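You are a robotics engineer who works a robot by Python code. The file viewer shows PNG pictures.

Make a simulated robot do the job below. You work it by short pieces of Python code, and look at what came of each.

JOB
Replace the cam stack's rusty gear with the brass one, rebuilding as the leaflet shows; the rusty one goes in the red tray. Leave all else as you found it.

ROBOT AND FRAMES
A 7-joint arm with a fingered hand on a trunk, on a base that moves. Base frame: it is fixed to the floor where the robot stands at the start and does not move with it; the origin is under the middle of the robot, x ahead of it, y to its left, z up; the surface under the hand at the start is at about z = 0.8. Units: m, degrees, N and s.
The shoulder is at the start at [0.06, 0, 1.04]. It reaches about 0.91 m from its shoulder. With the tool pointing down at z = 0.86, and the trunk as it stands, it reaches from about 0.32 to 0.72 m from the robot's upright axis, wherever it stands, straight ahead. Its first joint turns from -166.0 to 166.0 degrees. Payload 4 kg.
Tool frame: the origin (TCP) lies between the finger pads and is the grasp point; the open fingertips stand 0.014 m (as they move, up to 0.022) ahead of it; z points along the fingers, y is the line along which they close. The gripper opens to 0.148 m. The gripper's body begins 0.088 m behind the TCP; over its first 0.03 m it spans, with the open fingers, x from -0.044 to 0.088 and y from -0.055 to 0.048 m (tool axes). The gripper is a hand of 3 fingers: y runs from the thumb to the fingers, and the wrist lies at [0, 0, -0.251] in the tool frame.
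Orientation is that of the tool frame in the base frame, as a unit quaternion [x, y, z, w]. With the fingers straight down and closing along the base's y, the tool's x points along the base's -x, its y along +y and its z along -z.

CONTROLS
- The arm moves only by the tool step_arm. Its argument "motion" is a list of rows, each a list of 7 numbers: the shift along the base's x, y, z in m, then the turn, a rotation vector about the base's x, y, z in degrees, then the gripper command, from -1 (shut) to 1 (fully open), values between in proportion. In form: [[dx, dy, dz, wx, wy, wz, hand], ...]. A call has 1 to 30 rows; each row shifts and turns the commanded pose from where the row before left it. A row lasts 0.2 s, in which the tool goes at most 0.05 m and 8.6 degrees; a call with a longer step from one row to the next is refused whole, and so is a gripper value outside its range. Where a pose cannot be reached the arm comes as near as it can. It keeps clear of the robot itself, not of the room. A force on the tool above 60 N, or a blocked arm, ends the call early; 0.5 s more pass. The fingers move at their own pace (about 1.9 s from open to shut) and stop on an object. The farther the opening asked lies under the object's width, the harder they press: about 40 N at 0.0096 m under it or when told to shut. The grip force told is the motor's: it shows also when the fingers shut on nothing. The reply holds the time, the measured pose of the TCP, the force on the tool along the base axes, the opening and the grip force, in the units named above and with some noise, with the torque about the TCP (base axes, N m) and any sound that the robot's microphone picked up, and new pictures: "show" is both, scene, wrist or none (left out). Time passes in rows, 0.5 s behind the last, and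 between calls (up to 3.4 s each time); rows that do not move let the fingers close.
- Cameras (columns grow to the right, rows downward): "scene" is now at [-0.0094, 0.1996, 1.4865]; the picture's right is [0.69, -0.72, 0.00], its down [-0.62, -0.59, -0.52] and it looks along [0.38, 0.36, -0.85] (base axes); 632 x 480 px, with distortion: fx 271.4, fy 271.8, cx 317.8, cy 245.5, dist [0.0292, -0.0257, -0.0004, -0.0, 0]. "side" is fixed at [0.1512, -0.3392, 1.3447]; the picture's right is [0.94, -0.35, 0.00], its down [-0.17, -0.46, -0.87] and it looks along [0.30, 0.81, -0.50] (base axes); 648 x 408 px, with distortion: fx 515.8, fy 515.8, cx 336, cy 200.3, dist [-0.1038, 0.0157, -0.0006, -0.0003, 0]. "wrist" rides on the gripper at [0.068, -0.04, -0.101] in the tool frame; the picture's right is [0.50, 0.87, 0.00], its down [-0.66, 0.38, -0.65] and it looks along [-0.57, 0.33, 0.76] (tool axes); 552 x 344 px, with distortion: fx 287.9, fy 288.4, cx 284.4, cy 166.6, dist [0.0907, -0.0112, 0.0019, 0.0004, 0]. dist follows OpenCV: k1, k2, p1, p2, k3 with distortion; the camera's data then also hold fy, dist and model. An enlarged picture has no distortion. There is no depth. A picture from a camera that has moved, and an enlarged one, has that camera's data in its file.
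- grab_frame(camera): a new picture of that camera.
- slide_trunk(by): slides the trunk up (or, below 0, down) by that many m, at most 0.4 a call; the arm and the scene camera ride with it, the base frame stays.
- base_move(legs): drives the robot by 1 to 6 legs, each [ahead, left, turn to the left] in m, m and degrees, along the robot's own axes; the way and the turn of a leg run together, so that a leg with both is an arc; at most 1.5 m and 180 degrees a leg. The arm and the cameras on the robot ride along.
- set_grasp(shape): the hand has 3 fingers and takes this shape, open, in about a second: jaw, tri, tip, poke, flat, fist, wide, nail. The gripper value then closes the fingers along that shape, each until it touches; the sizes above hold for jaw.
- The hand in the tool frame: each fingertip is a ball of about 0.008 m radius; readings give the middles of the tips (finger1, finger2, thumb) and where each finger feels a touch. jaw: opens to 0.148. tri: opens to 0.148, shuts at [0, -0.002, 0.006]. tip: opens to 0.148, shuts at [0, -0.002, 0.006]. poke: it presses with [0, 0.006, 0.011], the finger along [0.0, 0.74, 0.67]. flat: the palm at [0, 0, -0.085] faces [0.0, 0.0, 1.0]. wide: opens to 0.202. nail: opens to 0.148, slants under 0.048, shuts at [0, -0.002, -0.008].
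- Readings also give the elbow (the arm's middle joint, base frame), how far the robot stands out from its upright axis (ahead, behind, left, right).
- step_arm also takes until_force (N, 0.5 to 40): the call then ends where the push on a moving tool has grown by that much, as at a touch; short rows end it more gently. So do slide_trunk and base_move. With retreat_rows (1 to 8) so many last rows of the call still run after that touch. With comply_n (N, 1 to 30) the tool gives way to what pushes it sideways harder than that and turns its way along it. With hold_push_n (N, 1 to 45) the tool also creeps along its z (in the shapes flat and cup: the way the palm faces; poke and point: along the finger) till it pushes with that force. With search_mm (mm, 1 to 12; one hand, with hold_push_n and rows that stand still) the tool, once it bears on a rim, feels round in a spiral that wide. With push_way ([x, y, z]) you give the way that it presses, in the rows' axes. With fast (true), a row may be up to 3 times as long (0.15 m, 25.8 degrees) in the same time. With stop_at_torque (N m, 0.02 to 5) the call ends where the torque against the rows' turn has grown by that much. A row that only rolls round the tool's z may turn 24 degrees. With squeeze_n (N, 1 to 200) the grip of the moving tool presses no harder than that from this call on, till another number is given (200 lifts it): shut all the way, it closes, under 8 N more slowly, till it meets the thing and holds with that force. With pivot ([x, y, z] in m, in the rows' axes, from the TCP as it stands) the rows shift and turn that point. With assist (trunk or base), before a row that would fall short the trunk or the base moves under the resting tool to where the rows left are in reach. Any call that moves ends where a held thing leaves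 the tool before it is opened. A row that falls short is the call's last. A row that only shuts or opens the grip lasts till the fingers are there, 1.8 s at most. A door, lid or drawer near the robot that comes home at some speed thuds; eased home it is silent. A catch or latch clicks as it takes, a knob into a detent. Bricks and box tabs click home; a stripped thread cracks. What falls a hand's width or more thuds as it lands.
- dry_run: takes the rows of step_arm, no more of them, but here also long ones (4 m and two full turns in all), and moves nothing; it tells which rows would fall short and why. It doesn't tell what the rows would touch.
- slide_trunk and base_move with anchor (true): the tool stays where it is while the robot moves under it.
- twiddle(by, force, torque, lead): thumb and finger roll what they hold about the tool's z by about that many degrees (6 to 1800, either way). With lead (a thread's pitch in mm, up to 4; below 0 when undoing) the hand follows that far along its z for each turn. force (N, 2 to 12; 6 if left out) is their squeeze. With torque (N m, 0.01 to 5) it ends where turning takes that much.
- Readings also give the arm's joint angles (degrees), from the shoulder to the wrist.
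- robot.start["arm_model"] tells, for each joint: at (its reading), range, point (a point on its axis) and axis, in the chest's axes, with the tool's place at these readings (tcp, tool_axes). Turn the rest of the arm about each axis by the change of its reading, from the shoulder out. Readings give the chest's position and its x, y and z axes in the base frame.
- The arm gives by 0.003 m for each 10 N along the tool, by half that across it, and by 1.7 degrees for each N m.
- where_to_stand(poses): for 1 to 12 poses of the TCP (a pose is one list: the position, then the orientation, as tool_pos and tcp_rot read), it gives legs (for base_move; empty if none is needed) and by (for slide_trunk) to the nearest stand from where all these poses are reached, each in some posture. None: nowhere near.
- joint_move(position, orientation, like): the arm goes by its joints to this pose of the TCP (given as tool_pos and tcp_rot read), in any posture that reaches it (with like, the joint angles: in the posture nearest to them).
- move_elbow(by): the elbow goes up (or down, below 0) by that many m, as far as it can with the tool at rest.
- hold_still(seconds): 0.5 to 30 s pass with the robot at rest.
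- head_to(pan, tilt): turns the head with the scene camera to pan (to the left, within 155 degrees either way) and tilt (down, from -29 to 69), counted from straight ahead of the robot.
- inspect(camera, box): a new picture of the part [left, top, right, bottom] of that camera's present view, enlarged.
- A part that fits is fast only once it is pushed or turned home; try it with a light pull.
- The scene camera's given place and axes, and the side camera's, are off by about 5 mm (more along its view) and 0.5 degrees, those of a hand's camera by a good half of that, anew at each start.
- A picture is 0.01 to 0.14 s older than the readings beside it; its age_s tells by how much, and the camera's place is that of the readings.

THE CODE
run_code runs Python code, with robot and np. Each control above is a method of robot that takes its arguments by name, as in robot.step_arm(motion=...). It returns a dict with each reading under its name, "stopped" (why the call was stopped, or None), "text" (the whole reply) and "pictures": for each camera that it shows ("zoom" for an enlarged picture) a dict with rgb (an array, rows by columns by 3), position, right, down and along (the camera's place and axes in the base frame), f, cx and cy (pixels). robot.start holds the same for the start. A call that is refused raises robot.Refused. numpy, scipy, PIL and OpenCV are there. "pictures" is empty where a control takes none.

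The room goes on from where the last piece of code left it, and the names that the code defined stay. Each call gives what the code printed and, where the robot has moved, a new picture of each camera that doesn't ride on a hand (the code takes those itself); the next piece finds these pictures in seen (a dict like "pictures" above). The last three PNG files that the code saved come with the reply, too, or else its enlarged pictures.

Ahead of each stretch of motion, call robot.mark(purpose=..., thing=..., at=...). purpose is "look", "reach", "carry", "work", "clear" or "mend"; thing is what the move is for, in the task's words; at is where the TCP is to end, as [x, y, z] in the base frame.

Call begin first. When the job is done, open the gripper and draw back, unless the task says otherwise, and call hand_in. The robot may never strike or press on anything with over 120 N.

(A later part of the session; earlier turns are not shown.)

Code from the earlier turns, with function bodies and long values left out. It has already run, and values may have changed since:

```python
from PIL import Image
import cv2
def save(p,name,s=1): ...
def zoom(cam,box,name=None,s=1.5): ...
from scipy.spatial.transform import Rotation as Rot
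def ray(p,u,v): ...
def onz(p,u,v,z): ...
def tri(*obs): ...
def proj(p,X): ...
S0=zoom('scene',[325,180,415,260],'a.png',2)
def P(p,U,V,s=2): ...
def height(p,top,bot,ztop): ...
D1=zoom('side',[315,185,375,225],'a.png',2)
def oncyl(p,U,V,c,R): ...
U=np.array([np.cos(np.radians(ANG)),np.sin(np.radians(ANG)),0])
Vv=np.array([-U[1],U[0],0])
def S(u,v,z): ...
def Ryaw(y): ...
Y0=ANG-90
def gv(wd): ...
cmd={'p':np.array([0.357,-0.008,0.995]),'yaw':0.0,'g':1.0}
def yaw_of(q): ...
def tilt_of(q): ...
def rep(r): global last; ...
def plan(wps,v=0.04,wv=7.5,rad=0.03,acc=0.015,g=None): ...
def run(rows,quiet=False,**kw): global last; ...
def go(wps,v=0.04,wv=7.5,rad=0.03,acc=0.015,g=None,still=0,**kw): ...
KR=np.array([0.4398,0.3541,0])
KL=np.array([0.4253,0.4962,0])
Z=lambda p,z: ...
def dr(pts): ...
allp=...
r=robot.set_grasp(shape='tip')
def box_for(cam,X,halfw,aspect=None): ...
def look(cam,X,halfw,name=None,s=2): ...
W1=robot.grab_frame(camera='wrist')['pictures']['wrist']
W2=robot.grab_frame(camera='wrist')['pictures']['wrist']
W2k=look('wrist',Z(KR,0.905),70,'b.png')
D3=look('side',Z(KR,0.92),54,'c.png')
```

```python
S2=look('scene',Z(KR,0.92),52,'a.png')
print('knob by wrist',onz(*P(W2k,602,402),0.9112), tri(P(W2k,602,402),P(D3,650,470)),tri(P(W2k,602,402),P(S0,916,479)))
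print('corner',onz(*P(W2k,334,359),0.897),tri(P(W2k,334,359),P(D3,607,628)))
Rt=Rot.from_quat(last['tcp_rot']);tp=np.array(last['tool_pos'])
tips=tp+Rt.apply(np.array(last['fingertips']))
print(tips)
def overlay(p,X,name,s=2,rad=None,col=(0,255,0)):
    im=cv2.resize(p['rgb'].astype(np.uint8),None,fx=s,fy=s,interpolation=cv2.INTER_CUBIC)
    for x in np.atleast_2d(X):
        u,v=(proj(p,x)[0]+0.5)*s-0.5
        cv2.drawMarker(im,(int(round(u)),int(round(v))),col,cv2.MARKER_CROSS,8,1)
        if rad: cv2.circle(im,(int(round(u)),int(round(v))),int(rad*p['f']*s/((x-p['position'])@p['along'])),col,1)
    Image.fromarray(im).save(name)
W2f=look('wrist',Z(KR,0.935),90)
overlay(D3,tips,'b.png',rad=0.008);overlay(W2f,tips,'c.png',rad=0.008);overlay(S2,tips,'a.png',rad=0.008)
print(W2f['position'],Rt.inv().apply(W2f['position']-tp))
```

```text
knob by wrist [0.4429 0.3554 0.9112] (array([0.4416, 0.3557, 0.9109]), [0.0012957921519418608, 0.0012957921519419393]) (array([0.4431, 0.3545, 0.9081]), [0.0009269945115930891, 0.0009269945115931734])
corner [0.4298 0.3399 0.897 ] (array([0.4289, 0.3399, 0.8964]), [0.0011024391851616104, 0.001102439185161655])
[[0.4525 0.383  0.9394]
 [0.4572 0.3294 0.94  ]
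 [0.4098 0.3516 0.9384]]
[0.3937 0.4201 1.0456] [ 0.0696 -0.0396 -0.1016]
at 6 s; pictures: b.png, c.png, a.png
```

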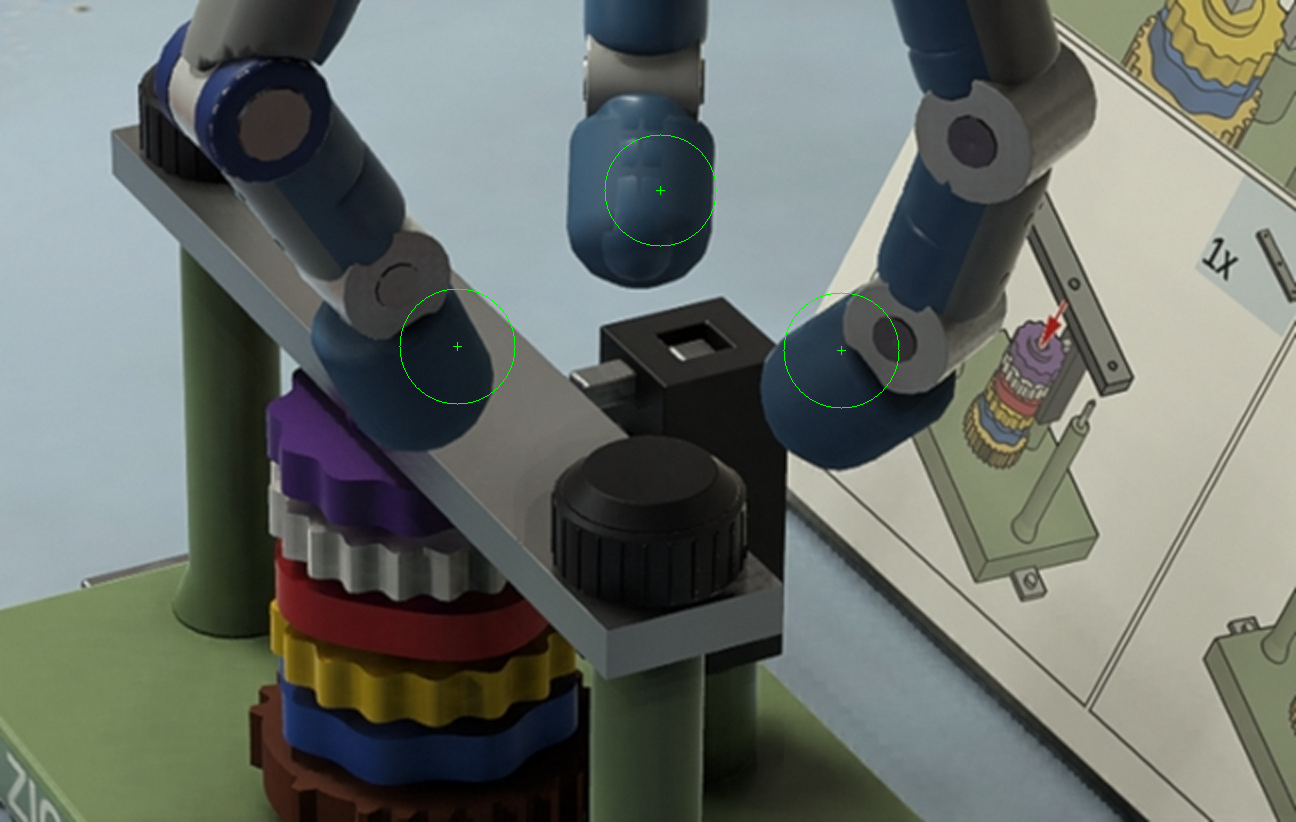

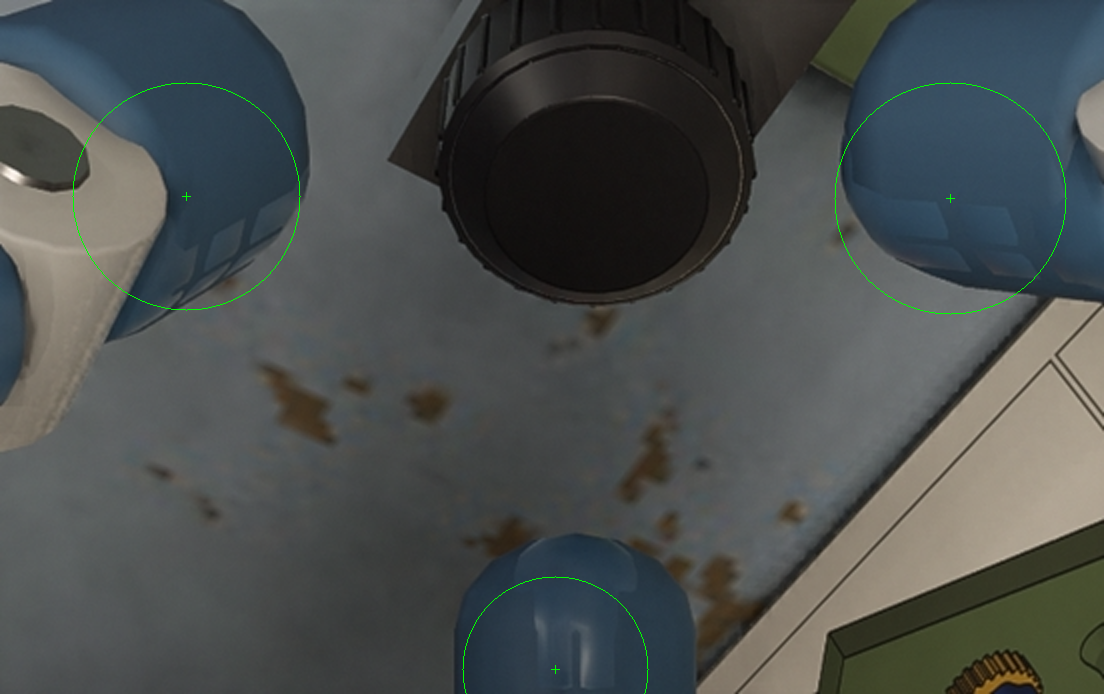

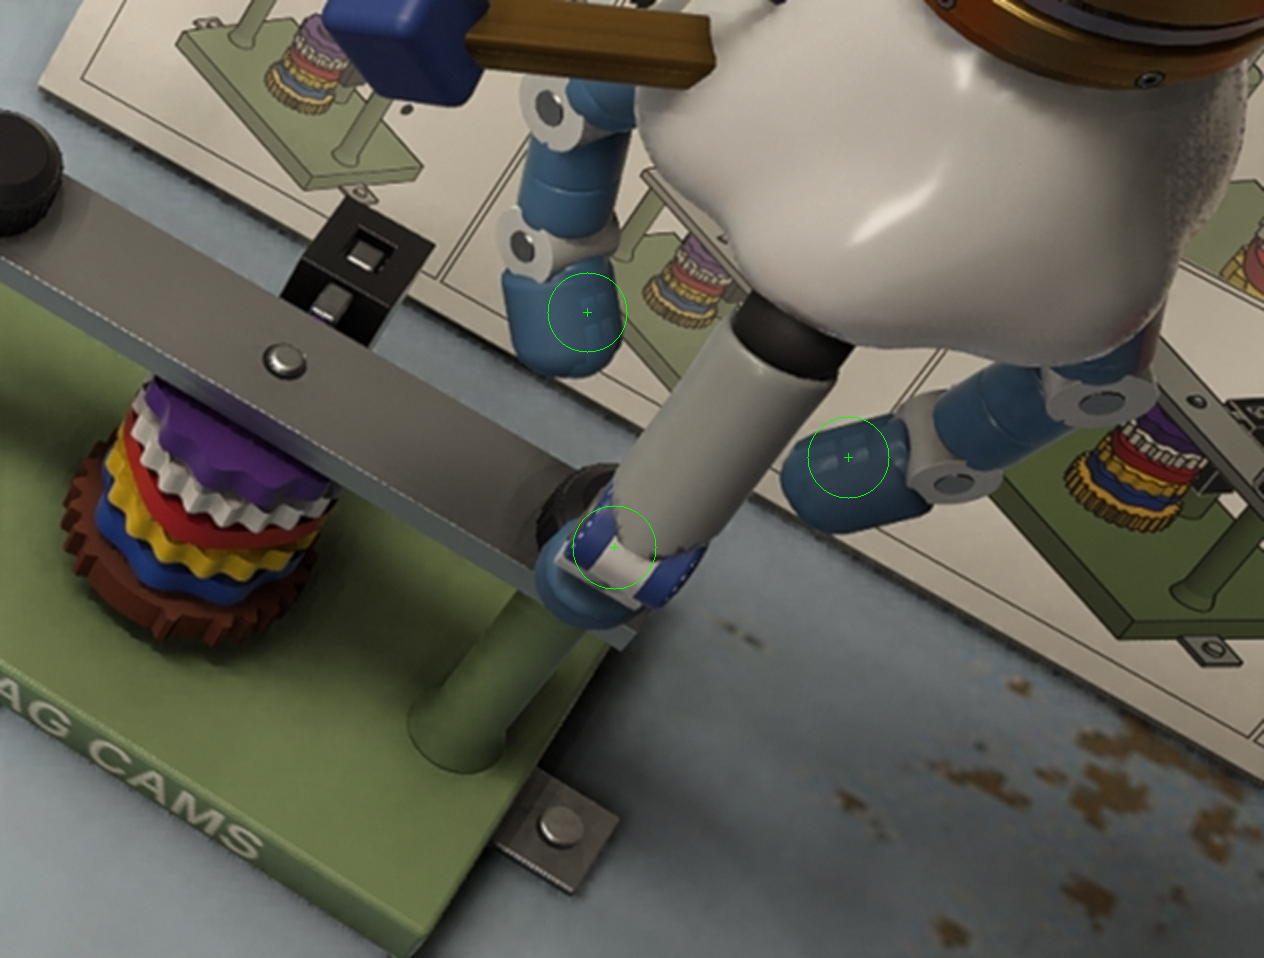

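```python
KR=np.array([0.442,0.354,0])
robot.mark(purpose='reach',thing='right knob of the cam stack',at=[0.442,0.354,0.915])
rows=plan([(Z(KR,0.928),Y0)],v=0.01,acc=0.005,g=gv(0.037))+[[0,0,-0.002,0,0,0,gv(0.037)]]*9
r=run(rows,until_force=2)
print(r['text'])
D4=look('side',Z(KR,0.915),54,'a.png');W3=look('wrist',Z(KR,0.908),110,'b.png')
```

```text
t 8.9 stop stopped in row 12: the force on the tool changed by as much as was asked; the commanded pose now lies on the row's line, as far along as the tool got pos [0.4418, 0.3539, 0.9162] cmd [0.442 0.354 0.91 ] yaw -84.0/-84.2 tilt [-0.16 -0.01]
  F [0.0, -0.6, 0.0] T [-0.05, -0.02, -0.04] w 0.0368 gf 0.0 tips [[0.0221, 0.013, 0.0057], [-0.0233, 0.0136, 0.0061], [0.0007, -0.0267, 0.006]]
   {'joint angles': [-29.6, 21.6, -1.7, 106.8, 0.8, 51.6, 21.5], "joints allow a turn about the tool's z of": [200.0, -240.0], 'stopped in row 12': "the force on the tool changed by as much as was asked; the commanded pose now lies on the row's line, as far along as the tool got"}
t: 8.9
tool_pos: [0.4418, 0.3539, 0.9162]
tcp_rot: [0.669, 0.743, -0.001, -0.001]
wrist_force: [0.0, -0.6, 0.0]
torque: [-0.05, -0.02, -0.04]
width: 0.0368
gripper_force: 0.0
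shape: tip
fingertips: [[0.0221, 0.013, 0.0057], [-0.0233, 0.0136, 0.0061], [0.0007, -0.0267, 0.006]]
joint angles: [-29.6, 21.6, -1.7, 106.8, 0.8, 51.6, 21.5]
elbow: [0.1977, 0.2259, 1.34]
joints allow a turn about the tool's z of: [200.0, -240.0]
trunk travel left (down, up): [-0.475, 0.115]
robot x, y, heading: [0.0006, 0.1508, -0.0]
stands out: [0.498, 0.285, 0.329, 0.262]
chest position: [-0.0006, 0.1488, 1.0394]
chest axes: [[1.0, 0.0001, -0.0001], [-0.0001, 1.0, -0.0001], [0.0001, 0.0001, 1.0]]
head pan, tilt: [43.8, 58.5]
stopped in row 12: the force on the tool changed by as much as was asked; the commanded pose now lies on the row's line, as far along as the tool got
at 9 s; pictures: scene, side, a.png, b.png
```

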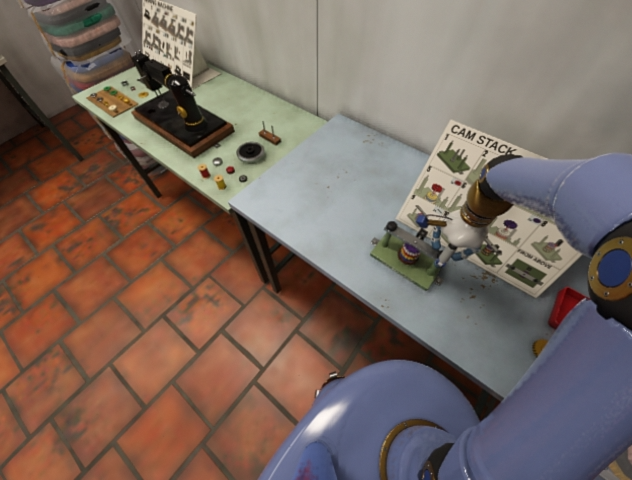

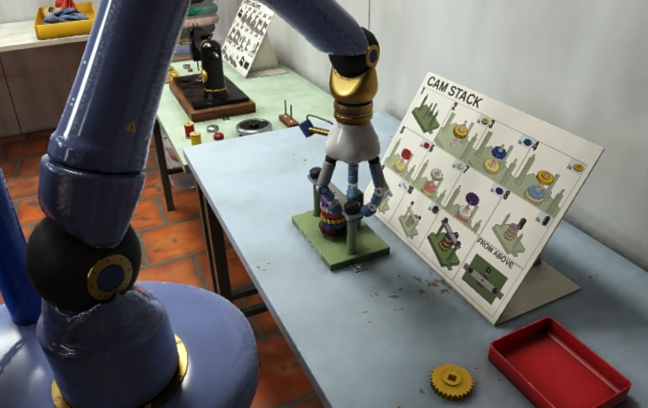

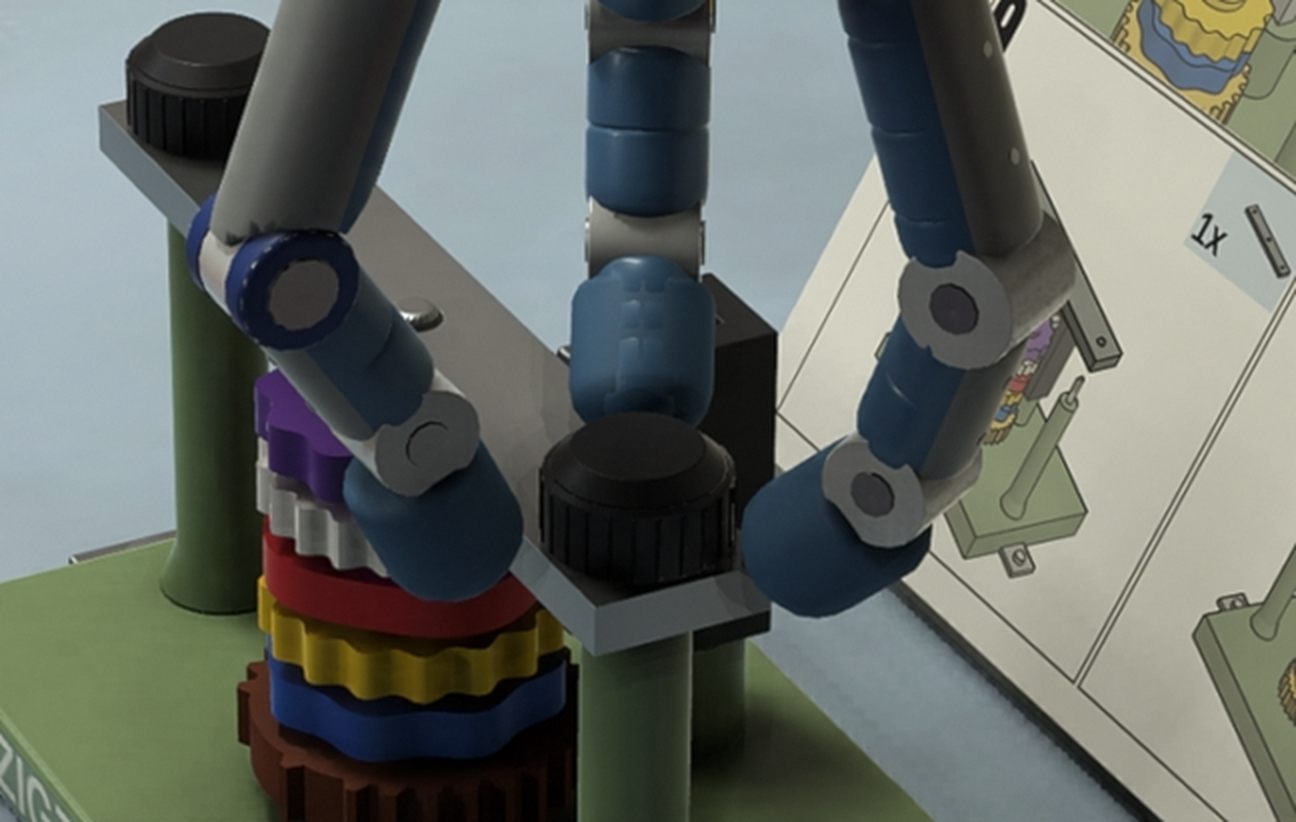

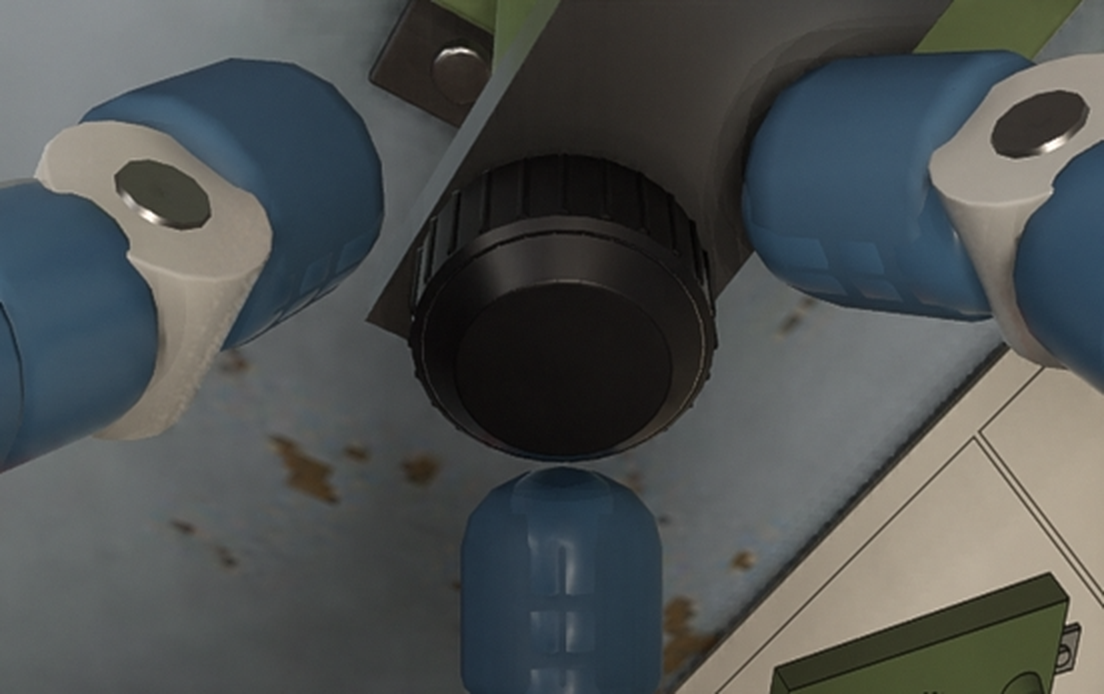

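```python
cmd['p']=np.array([0.442,0.354,0.9162])
robot.mark(purpose='work',thing='right knob of the cam stack',at=[0.442,0.354,0.9175])
run([[0,0,0.0013,0,0,0,gv(0.034)]])
r=robot.twiddle(by=-360,force=8,lead=-1.0);print(r['text'])
D5=look('side',Z(KR,0.915),54,'a.png');W4=look('wrist',Z(KR,0.908),110,'b.png')
```

```text
t 9.5 stop None pos [0.4424, 0.3543, 0.9168] cmd [0.442  0.354  0.9175] yaw -84.0/-84.2 tilt [-0.16 -0.01]
  F [-0.5, 0.5, -0.3] T [0.01, 0.0, -0.02] w 0.0325 gf 0.0 tips [[0.0186, 0.011, 0.0046], [-0.0187, 0.0109, 0.0054], [-0.0002, -0.0225, 0.0052]]
   {'joint angles': [-29.6, 21.6, -1.7, 106.7, 0.8, 51.7, 21.6], "joints allow a turn about the tool's z of": [200.0, -240.0]}
t: 33.7
tool_pos: [0.4427, 0.3556, 0.917]
tcp_rot: [0.741, -0.671, 0.0, -0.001]
wrist_force: [-0.1, -0.5, -0.8]
mean force: [0.11, -0.12, 0.02]
torque: [0.01, -0.02, 0.02]
width: 0.028
gripper_force: 0.0
shape: tip
fingertips: [[0.0193, 0.0124, 0.0057], [-0.0198, 0.0106, 0.0056], [0.0, -0.023, 0.0061]]
joint angles: [7.1, 27.5, 44.6, 106.7, -23.3, 55.1, -137.9]
elbow: [0.2382, 0.1536, 1.3246]
trunk travel left (down, up): [-0.474, 0.116]
robot x, y, heading: [0.0006, 0.1508, -0.0]
stands out: [0.51, 0.285, 0.329, 0.262]
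chest position: [0.0006, 0.1481, 1.0395]
chest axes: [[1.0, 0.0001, -0.0001], [-0.0001, 1.0, -0.0001], [0.0001, 0.0001, 1.0]]
head pan, tilt: [43.8, 58.5]
fingers rolled: -360.0
strokes: 3
at 34 s; pictures: scene, side, a.png, b.png
```

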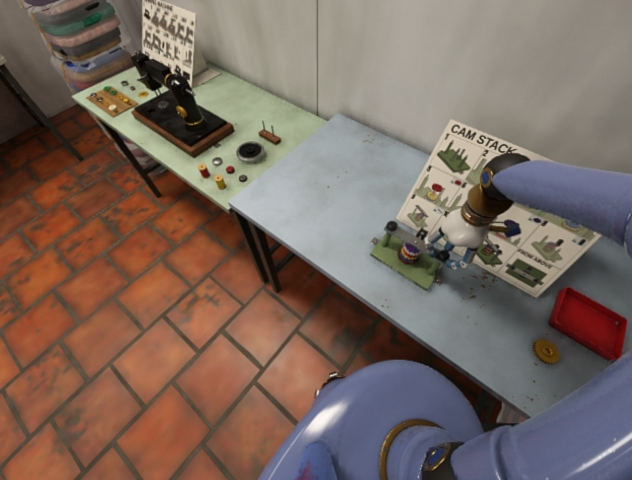

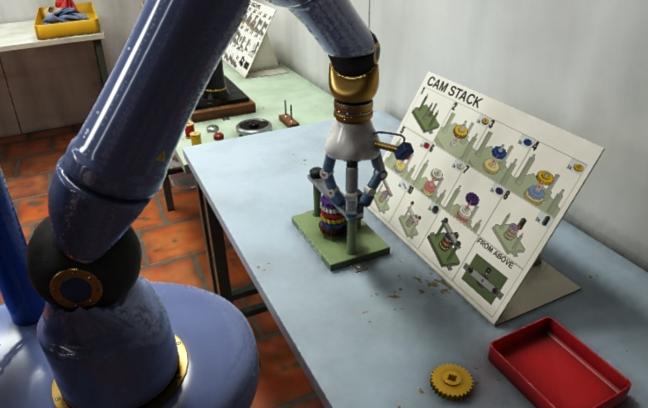

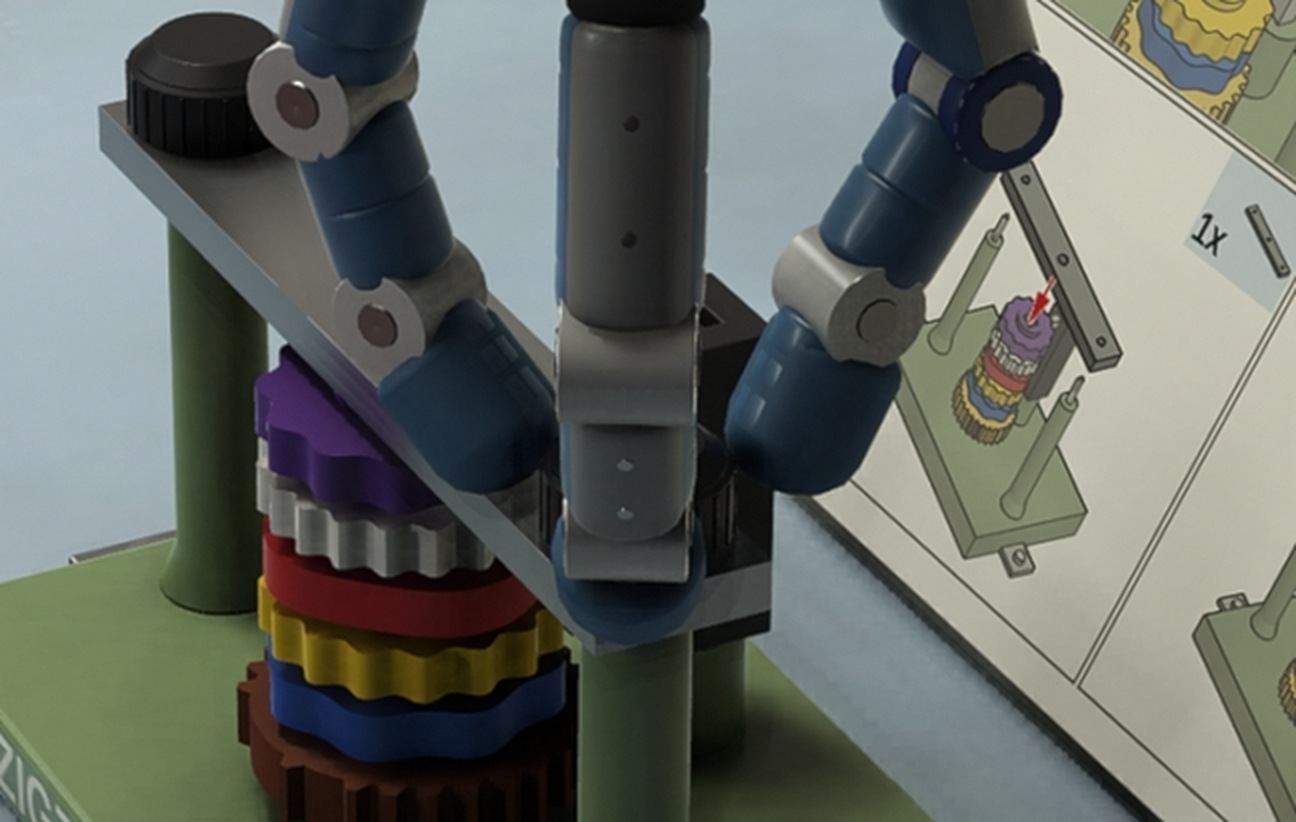

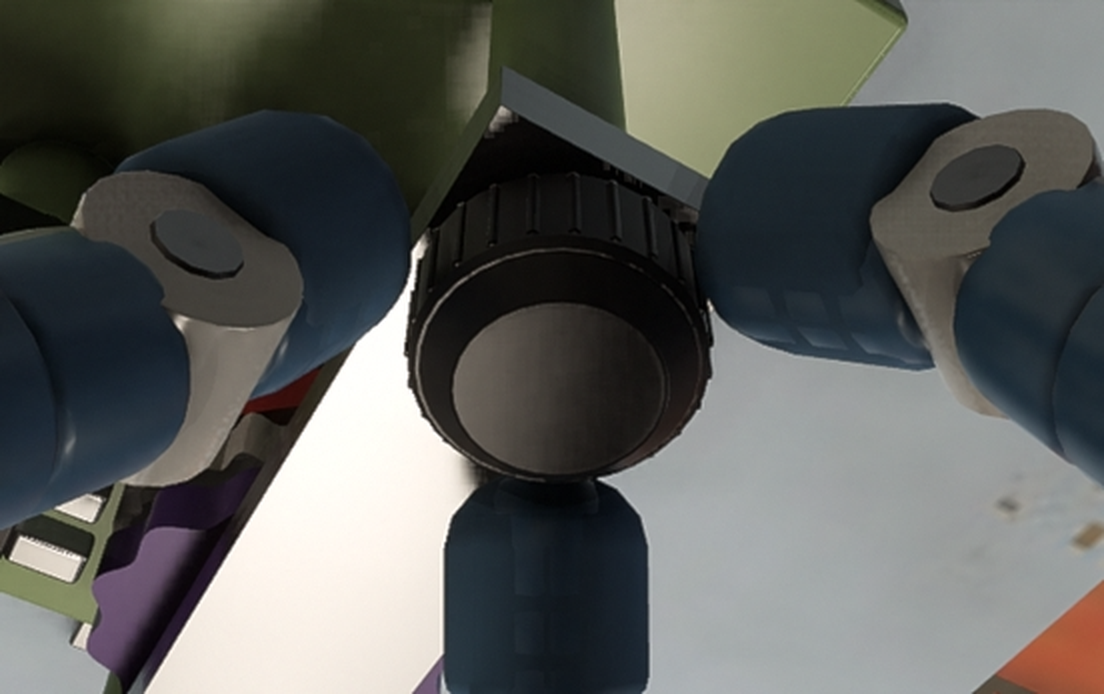

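```python
def zon(p,U_,V_,xy):
    o,d=ray(*P(p,U_,V_));t=((np.array(xy)[:2]-o[:2])@d[:2])/(d[:2]@d[:2]);X=o+t*d;return X,np.linalg.norm(X[:2]-np.array(xy)[:2])
c3=onz(*P(W3,366,321),0.897);c4=onz(*P(W4,505,105),0.897);print(c3,c4,(c4-c3)@U,(c4-c3)@Vv)
print(zon(W3,564,368,c3+0.014*U+0.014*Vv),zon(W4,558,388,c4-0.014*U+0.014*Vv))
print(onz(*P(W3,564,368),0.9112),onz(*P(W4,558,388),0.9112),onz(*P(W4,558,388),0.9122))
print(W3['position'],W4['position'],W3['f'],W4['f'])
S3=look('scene',Z(KR,0.91),30,'a.png');W4b=look('wrist',Z(KR,0.903),60,'b.png');D5b=look('side',Z(KR,0.905),25,'c.png')
```

```text
[0.4297 0.3389 0.897 ] [0.4566 0.3416 0.897 ] 0.026980417745131408 -3.0623474910572464e-05
(array([0.4426, 0.3546, 0.9114]), np.float64(0.0004967460146275256)) (array([0.4415, 0.3544, 0.9135]), np.float64(0.00035487266471059895))
[0.4427 0.3545 0.9112] [0.4405 0.3558 0.9112] [0.4409 0.3552 0.9122]
[0.3959 0.4185 1.0162] [0.4881 0.2911 1.0186] 731.6 731.8
at 34 s; pictures: a.png, b.png, c.png
```

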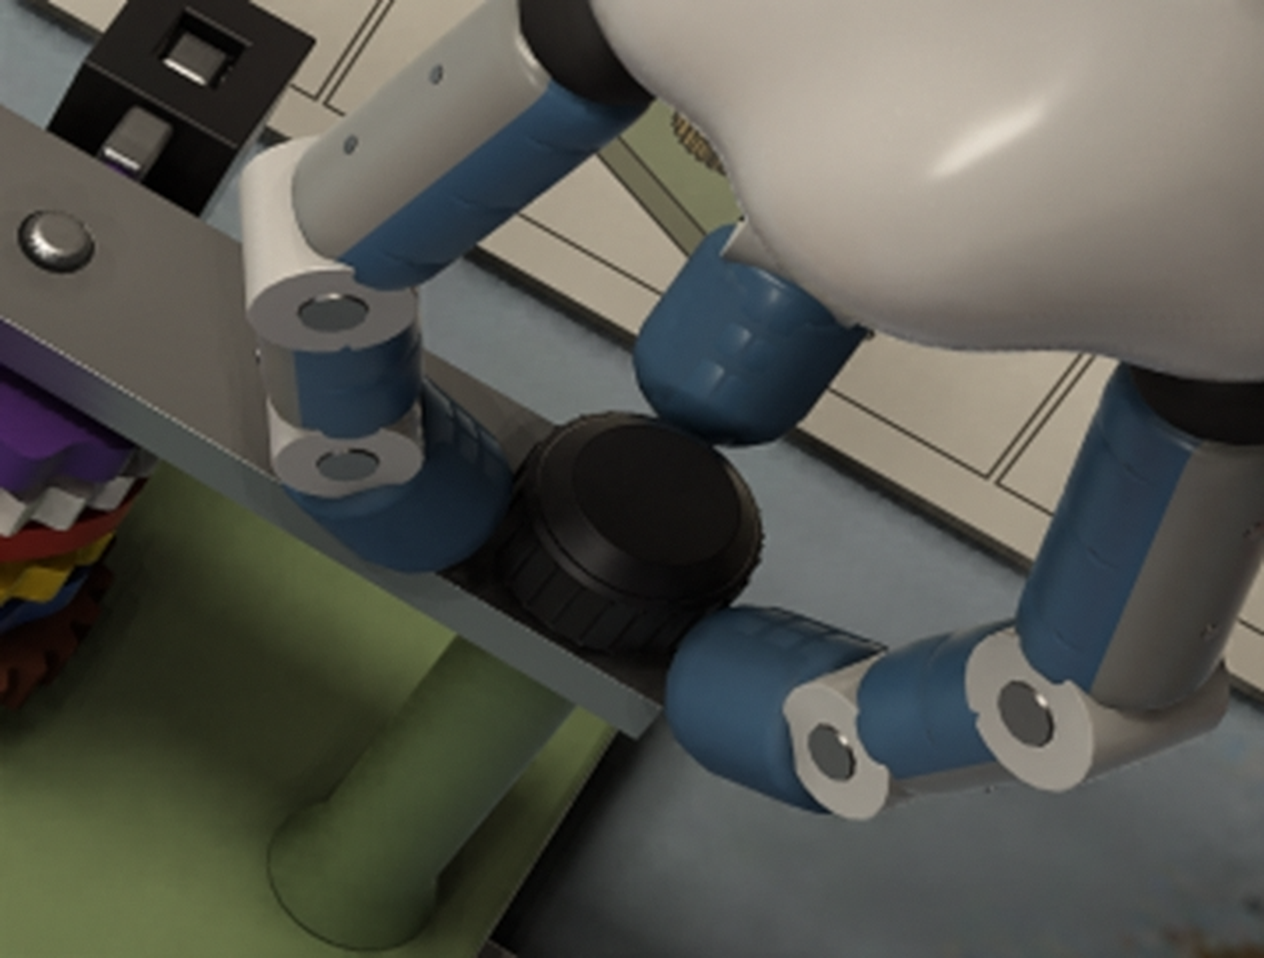

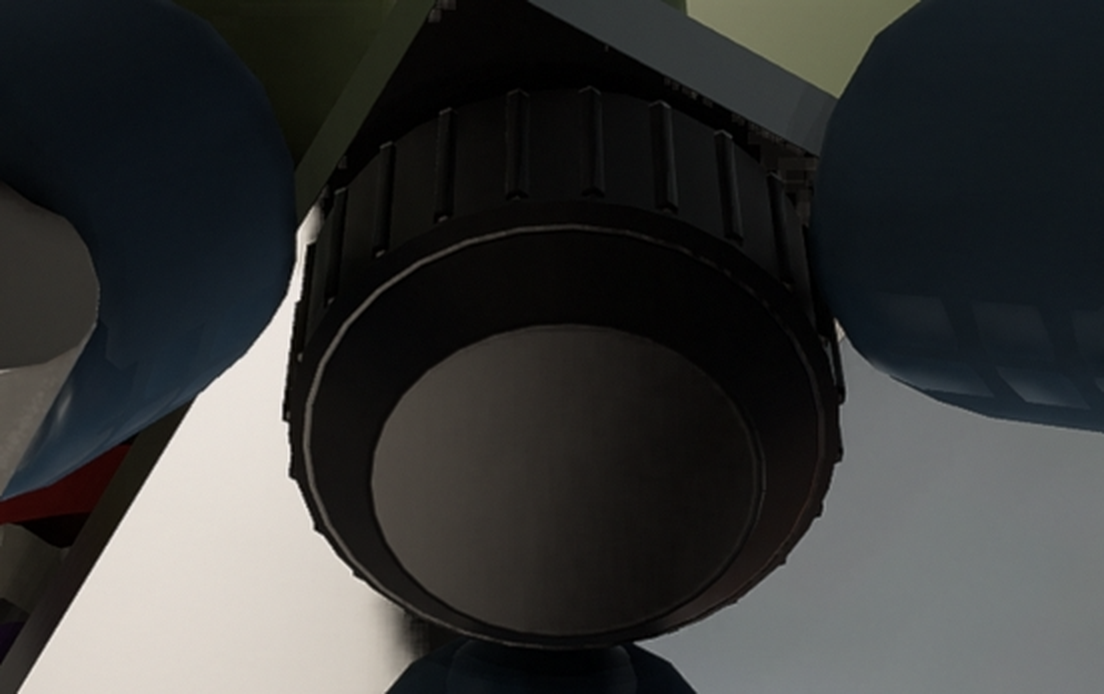

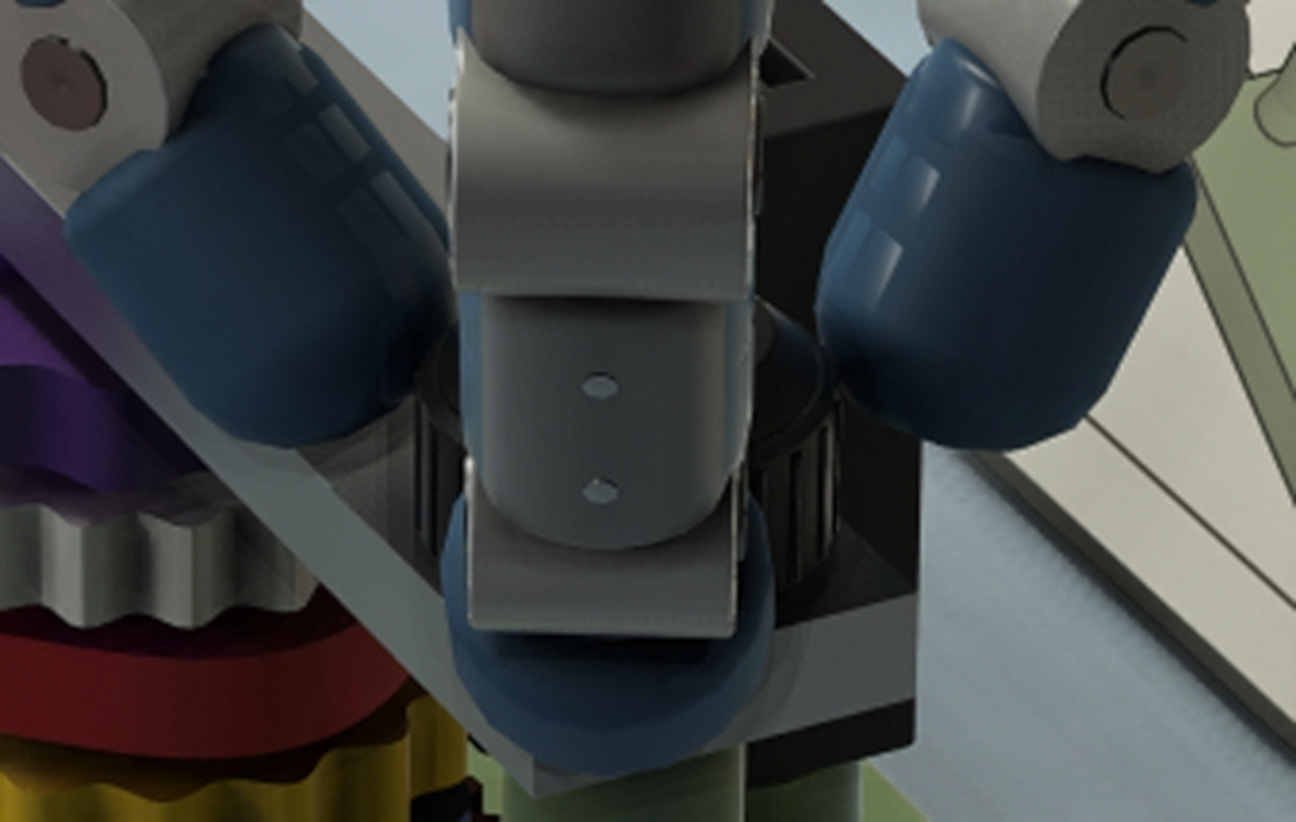

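```python
def warp(p,q):
    # picture p as seen with q's intrinsics (same camera pose)
    s=q['f']/p['f'];M=np.array([[s,0,q['cx']-s*p['cx']],[0,s,q['cy']-s*p['cy']]])
    return cv2.warpAffine(p['rgb'].astype(np.uint8),M,(q['rgb'].shape[1],q['rgb'].shape[0]),flags=cv2.INTER_CUBIC)
def gam(a,g=0.55): return (255*(a/255.)**g).astype(np.uint8)
a=gam(warp(D1,D5b));b=gam(D5b['rgb'])
im=np.hstack([a[120:330,340:470],b[120:330,340:470]])
Image.fromarray(im).resize((260*5,210*5),Image.LANCZOS).save('a.png')
print('mm per px (5x) vertical',1000*np.linalg.norm(Z(KR,0.905)-D5b['position'])/D5b['f']/5/np.cos(np.radians(30)))
```

```text
mm per px (5x) vertical 0.03011416426164541
at 34 s; pictures: a.png
```

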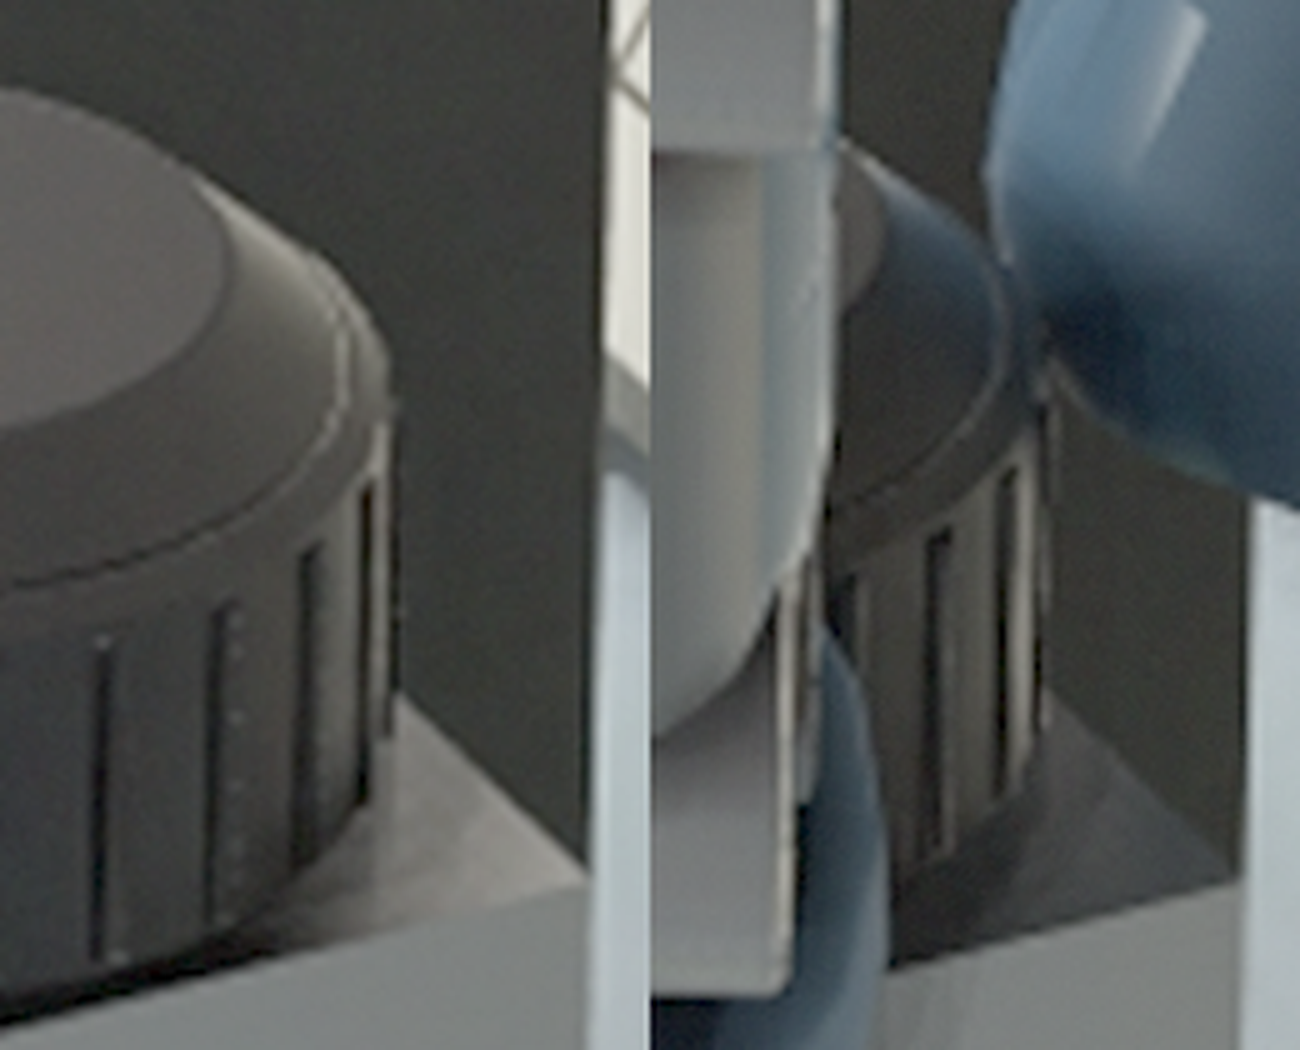

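```python
r=robot.twiddle(by=-1800,force=8,lead=-1.0);print(r['text']);last=r
D6=look('side',Z(KR,0.915),40,'a.png');W5=look('wrist',Z(KR,0.910),110,'b.png')
```

```text
t: 103.9
tool_pos: [0.4437, 0.3535, 0.9209]
tcp_rot: [0.927, -0.375, -0.002, 0.007]
wrist_force: [-0.4, -0.6, -0.6]
mean force: [-0.14, -0.03, -0.03]
torque: [-0.01, 0.0, -0.01]
width: 0.0277
gripper_force: 0.1
shape: tip
fingertips: [[0.0192, 0.0122, 0.0064], [-0.0197, 0.0121, 0.0061], [0.0, -0.023, 0.0061]]
joint angles: [16.9, 34.5, 59.9, 105.8, -34.3, 60.8, -169.1]
elbow: [0.2675, 0.1189, 1.3037]
trunk travel left (down, up): [-0.473, 0.117]
robot x, y, heading: [0.0006, 0.1508, -0.0]
stands out: [0.55, 0.285, 0.329, 0.262]
chest position: [0.0002, 0.1495, 1.038]
chest axes: [[1.0, 0.0001, -0.0001], [-0.0001, 1.0, -0.0001], [0.0001, 0.0001, 1.0]]
head pan, tilt: [43.8, 58.5]
fingers rolled: -940.0
strokes: 6
at 104 s; pictures: scene, side, a.png, b.png
```

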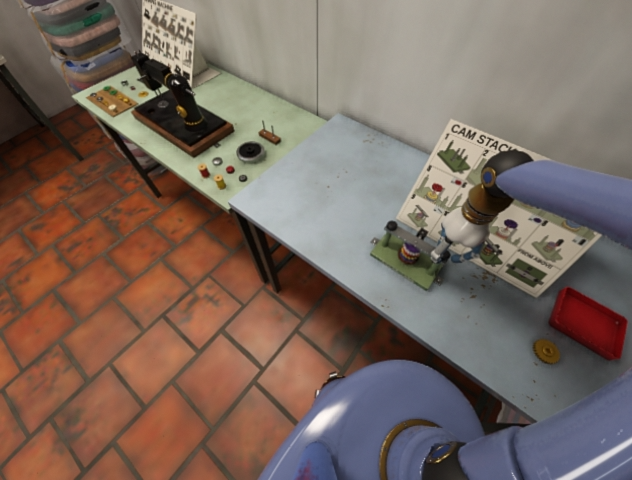

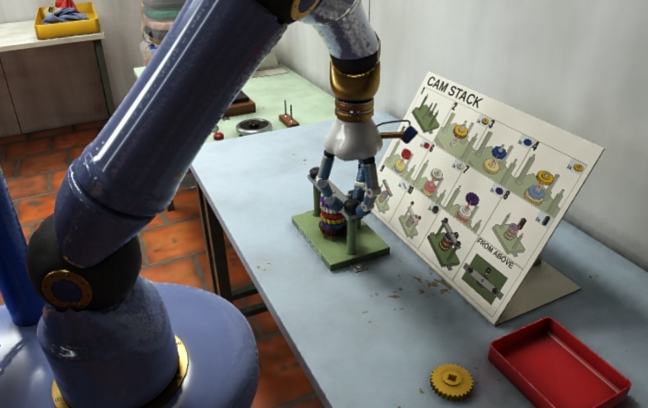

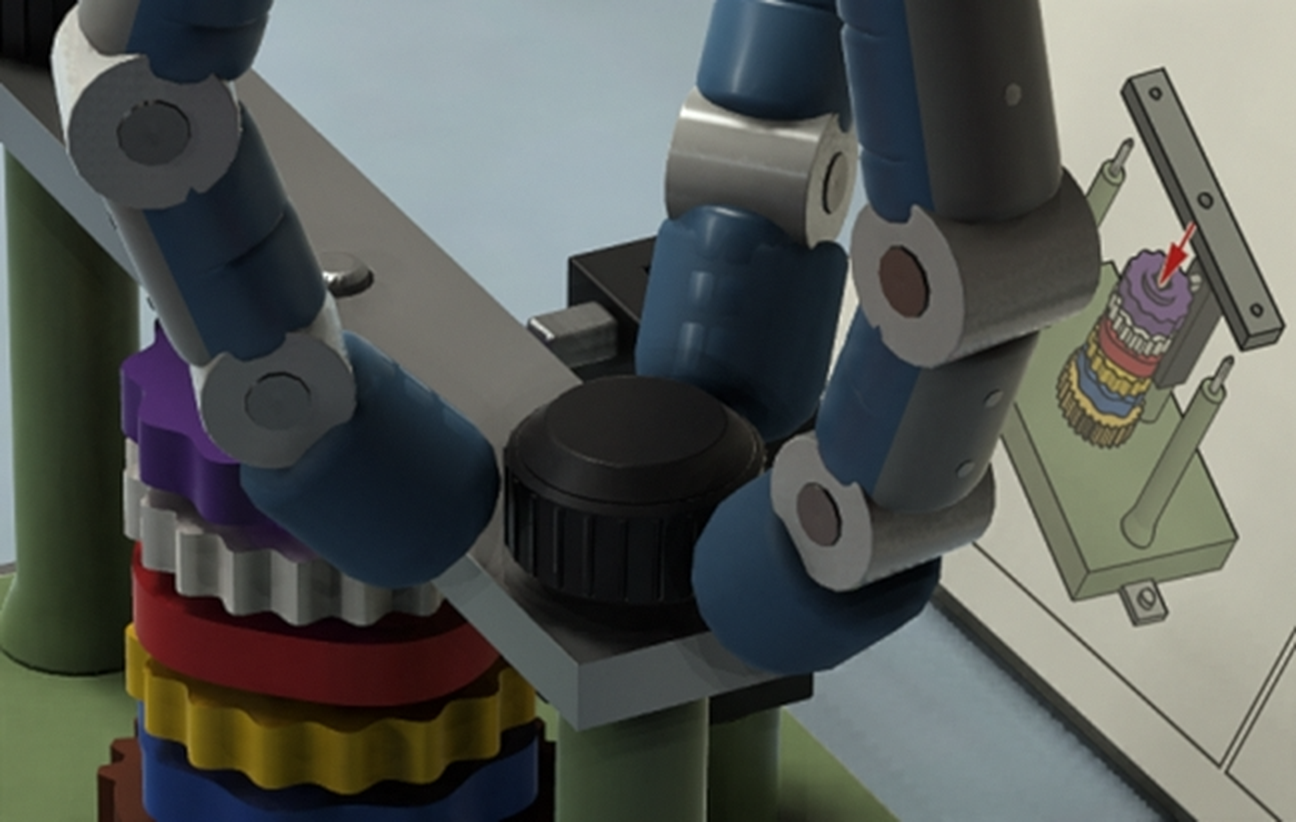

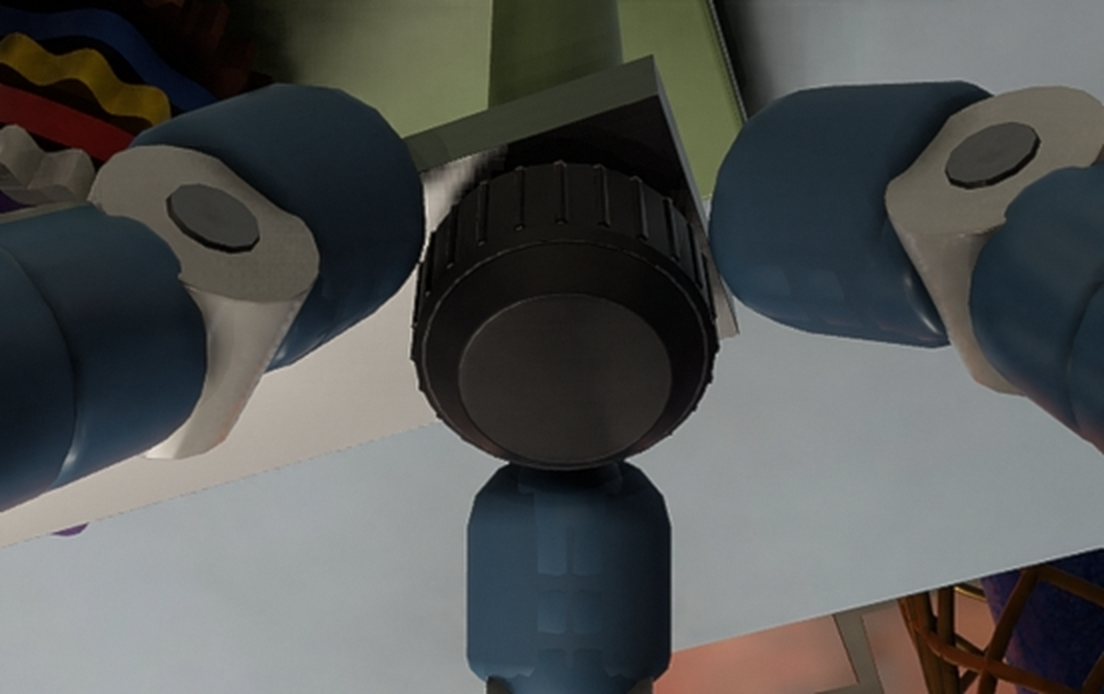

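```python
r=robot.twiddle(by=-1080,force=8,lead=-1.0);print(r['text']);last=r
D7=look('side',Z(KR,0.915),40,'a.png');W6=look('wrist',Z(KR,0.912),110,'b.png')
```

```text
t: 120.6
tool_pos: [0.4427, 0.3527, 0.9247]
tcp_rot: [0.927, -0.374, -0.001, 0.006]
wrist_force: [-0.2, 0.4, -0.3]
torque: [0.04, -0.01, 0.02]
width: 0.0239
gripper_force: 5.7
shape: tip
fingertips: [[0.0154, 0.0088, 0.0056], [-0.0163, 0.0095, 0.0067], [0.0, -0.0197, 0.0053]]
touch: [[0.0105, 0.0064, 0.006], [-0.0114, 0.0069, 0.0061], [0.001, -0.0132, 0.0046]]
joint angles: [19.8, 36.7, 65.1, 105.9, -37.7, 63.1, -166.3]
elbow: [0.2711, 0.1086, 1.3007]
trunk travel left (down, up): [-0.474, 0.116]
robot x, y, heading: [0.0006, 0.1508, -0.0]
stands out: [0.549, 0.285, 0.329, 0.262]
chest position: [0.0004, 0.1491, 1.0394]
chest axes: [[1.0, 0.0001, -0.0001], [-0.0001, 1.0, -0.0001], [0.0001, 0.0001, 1.0]]
head pan, tilt: [43.8, 58.5]
fingers rolled: -180.0
strokes: 2
stopped: it has come off its thread and is still held
at 121 s; pictures: scene, side, a.png, b.png
```

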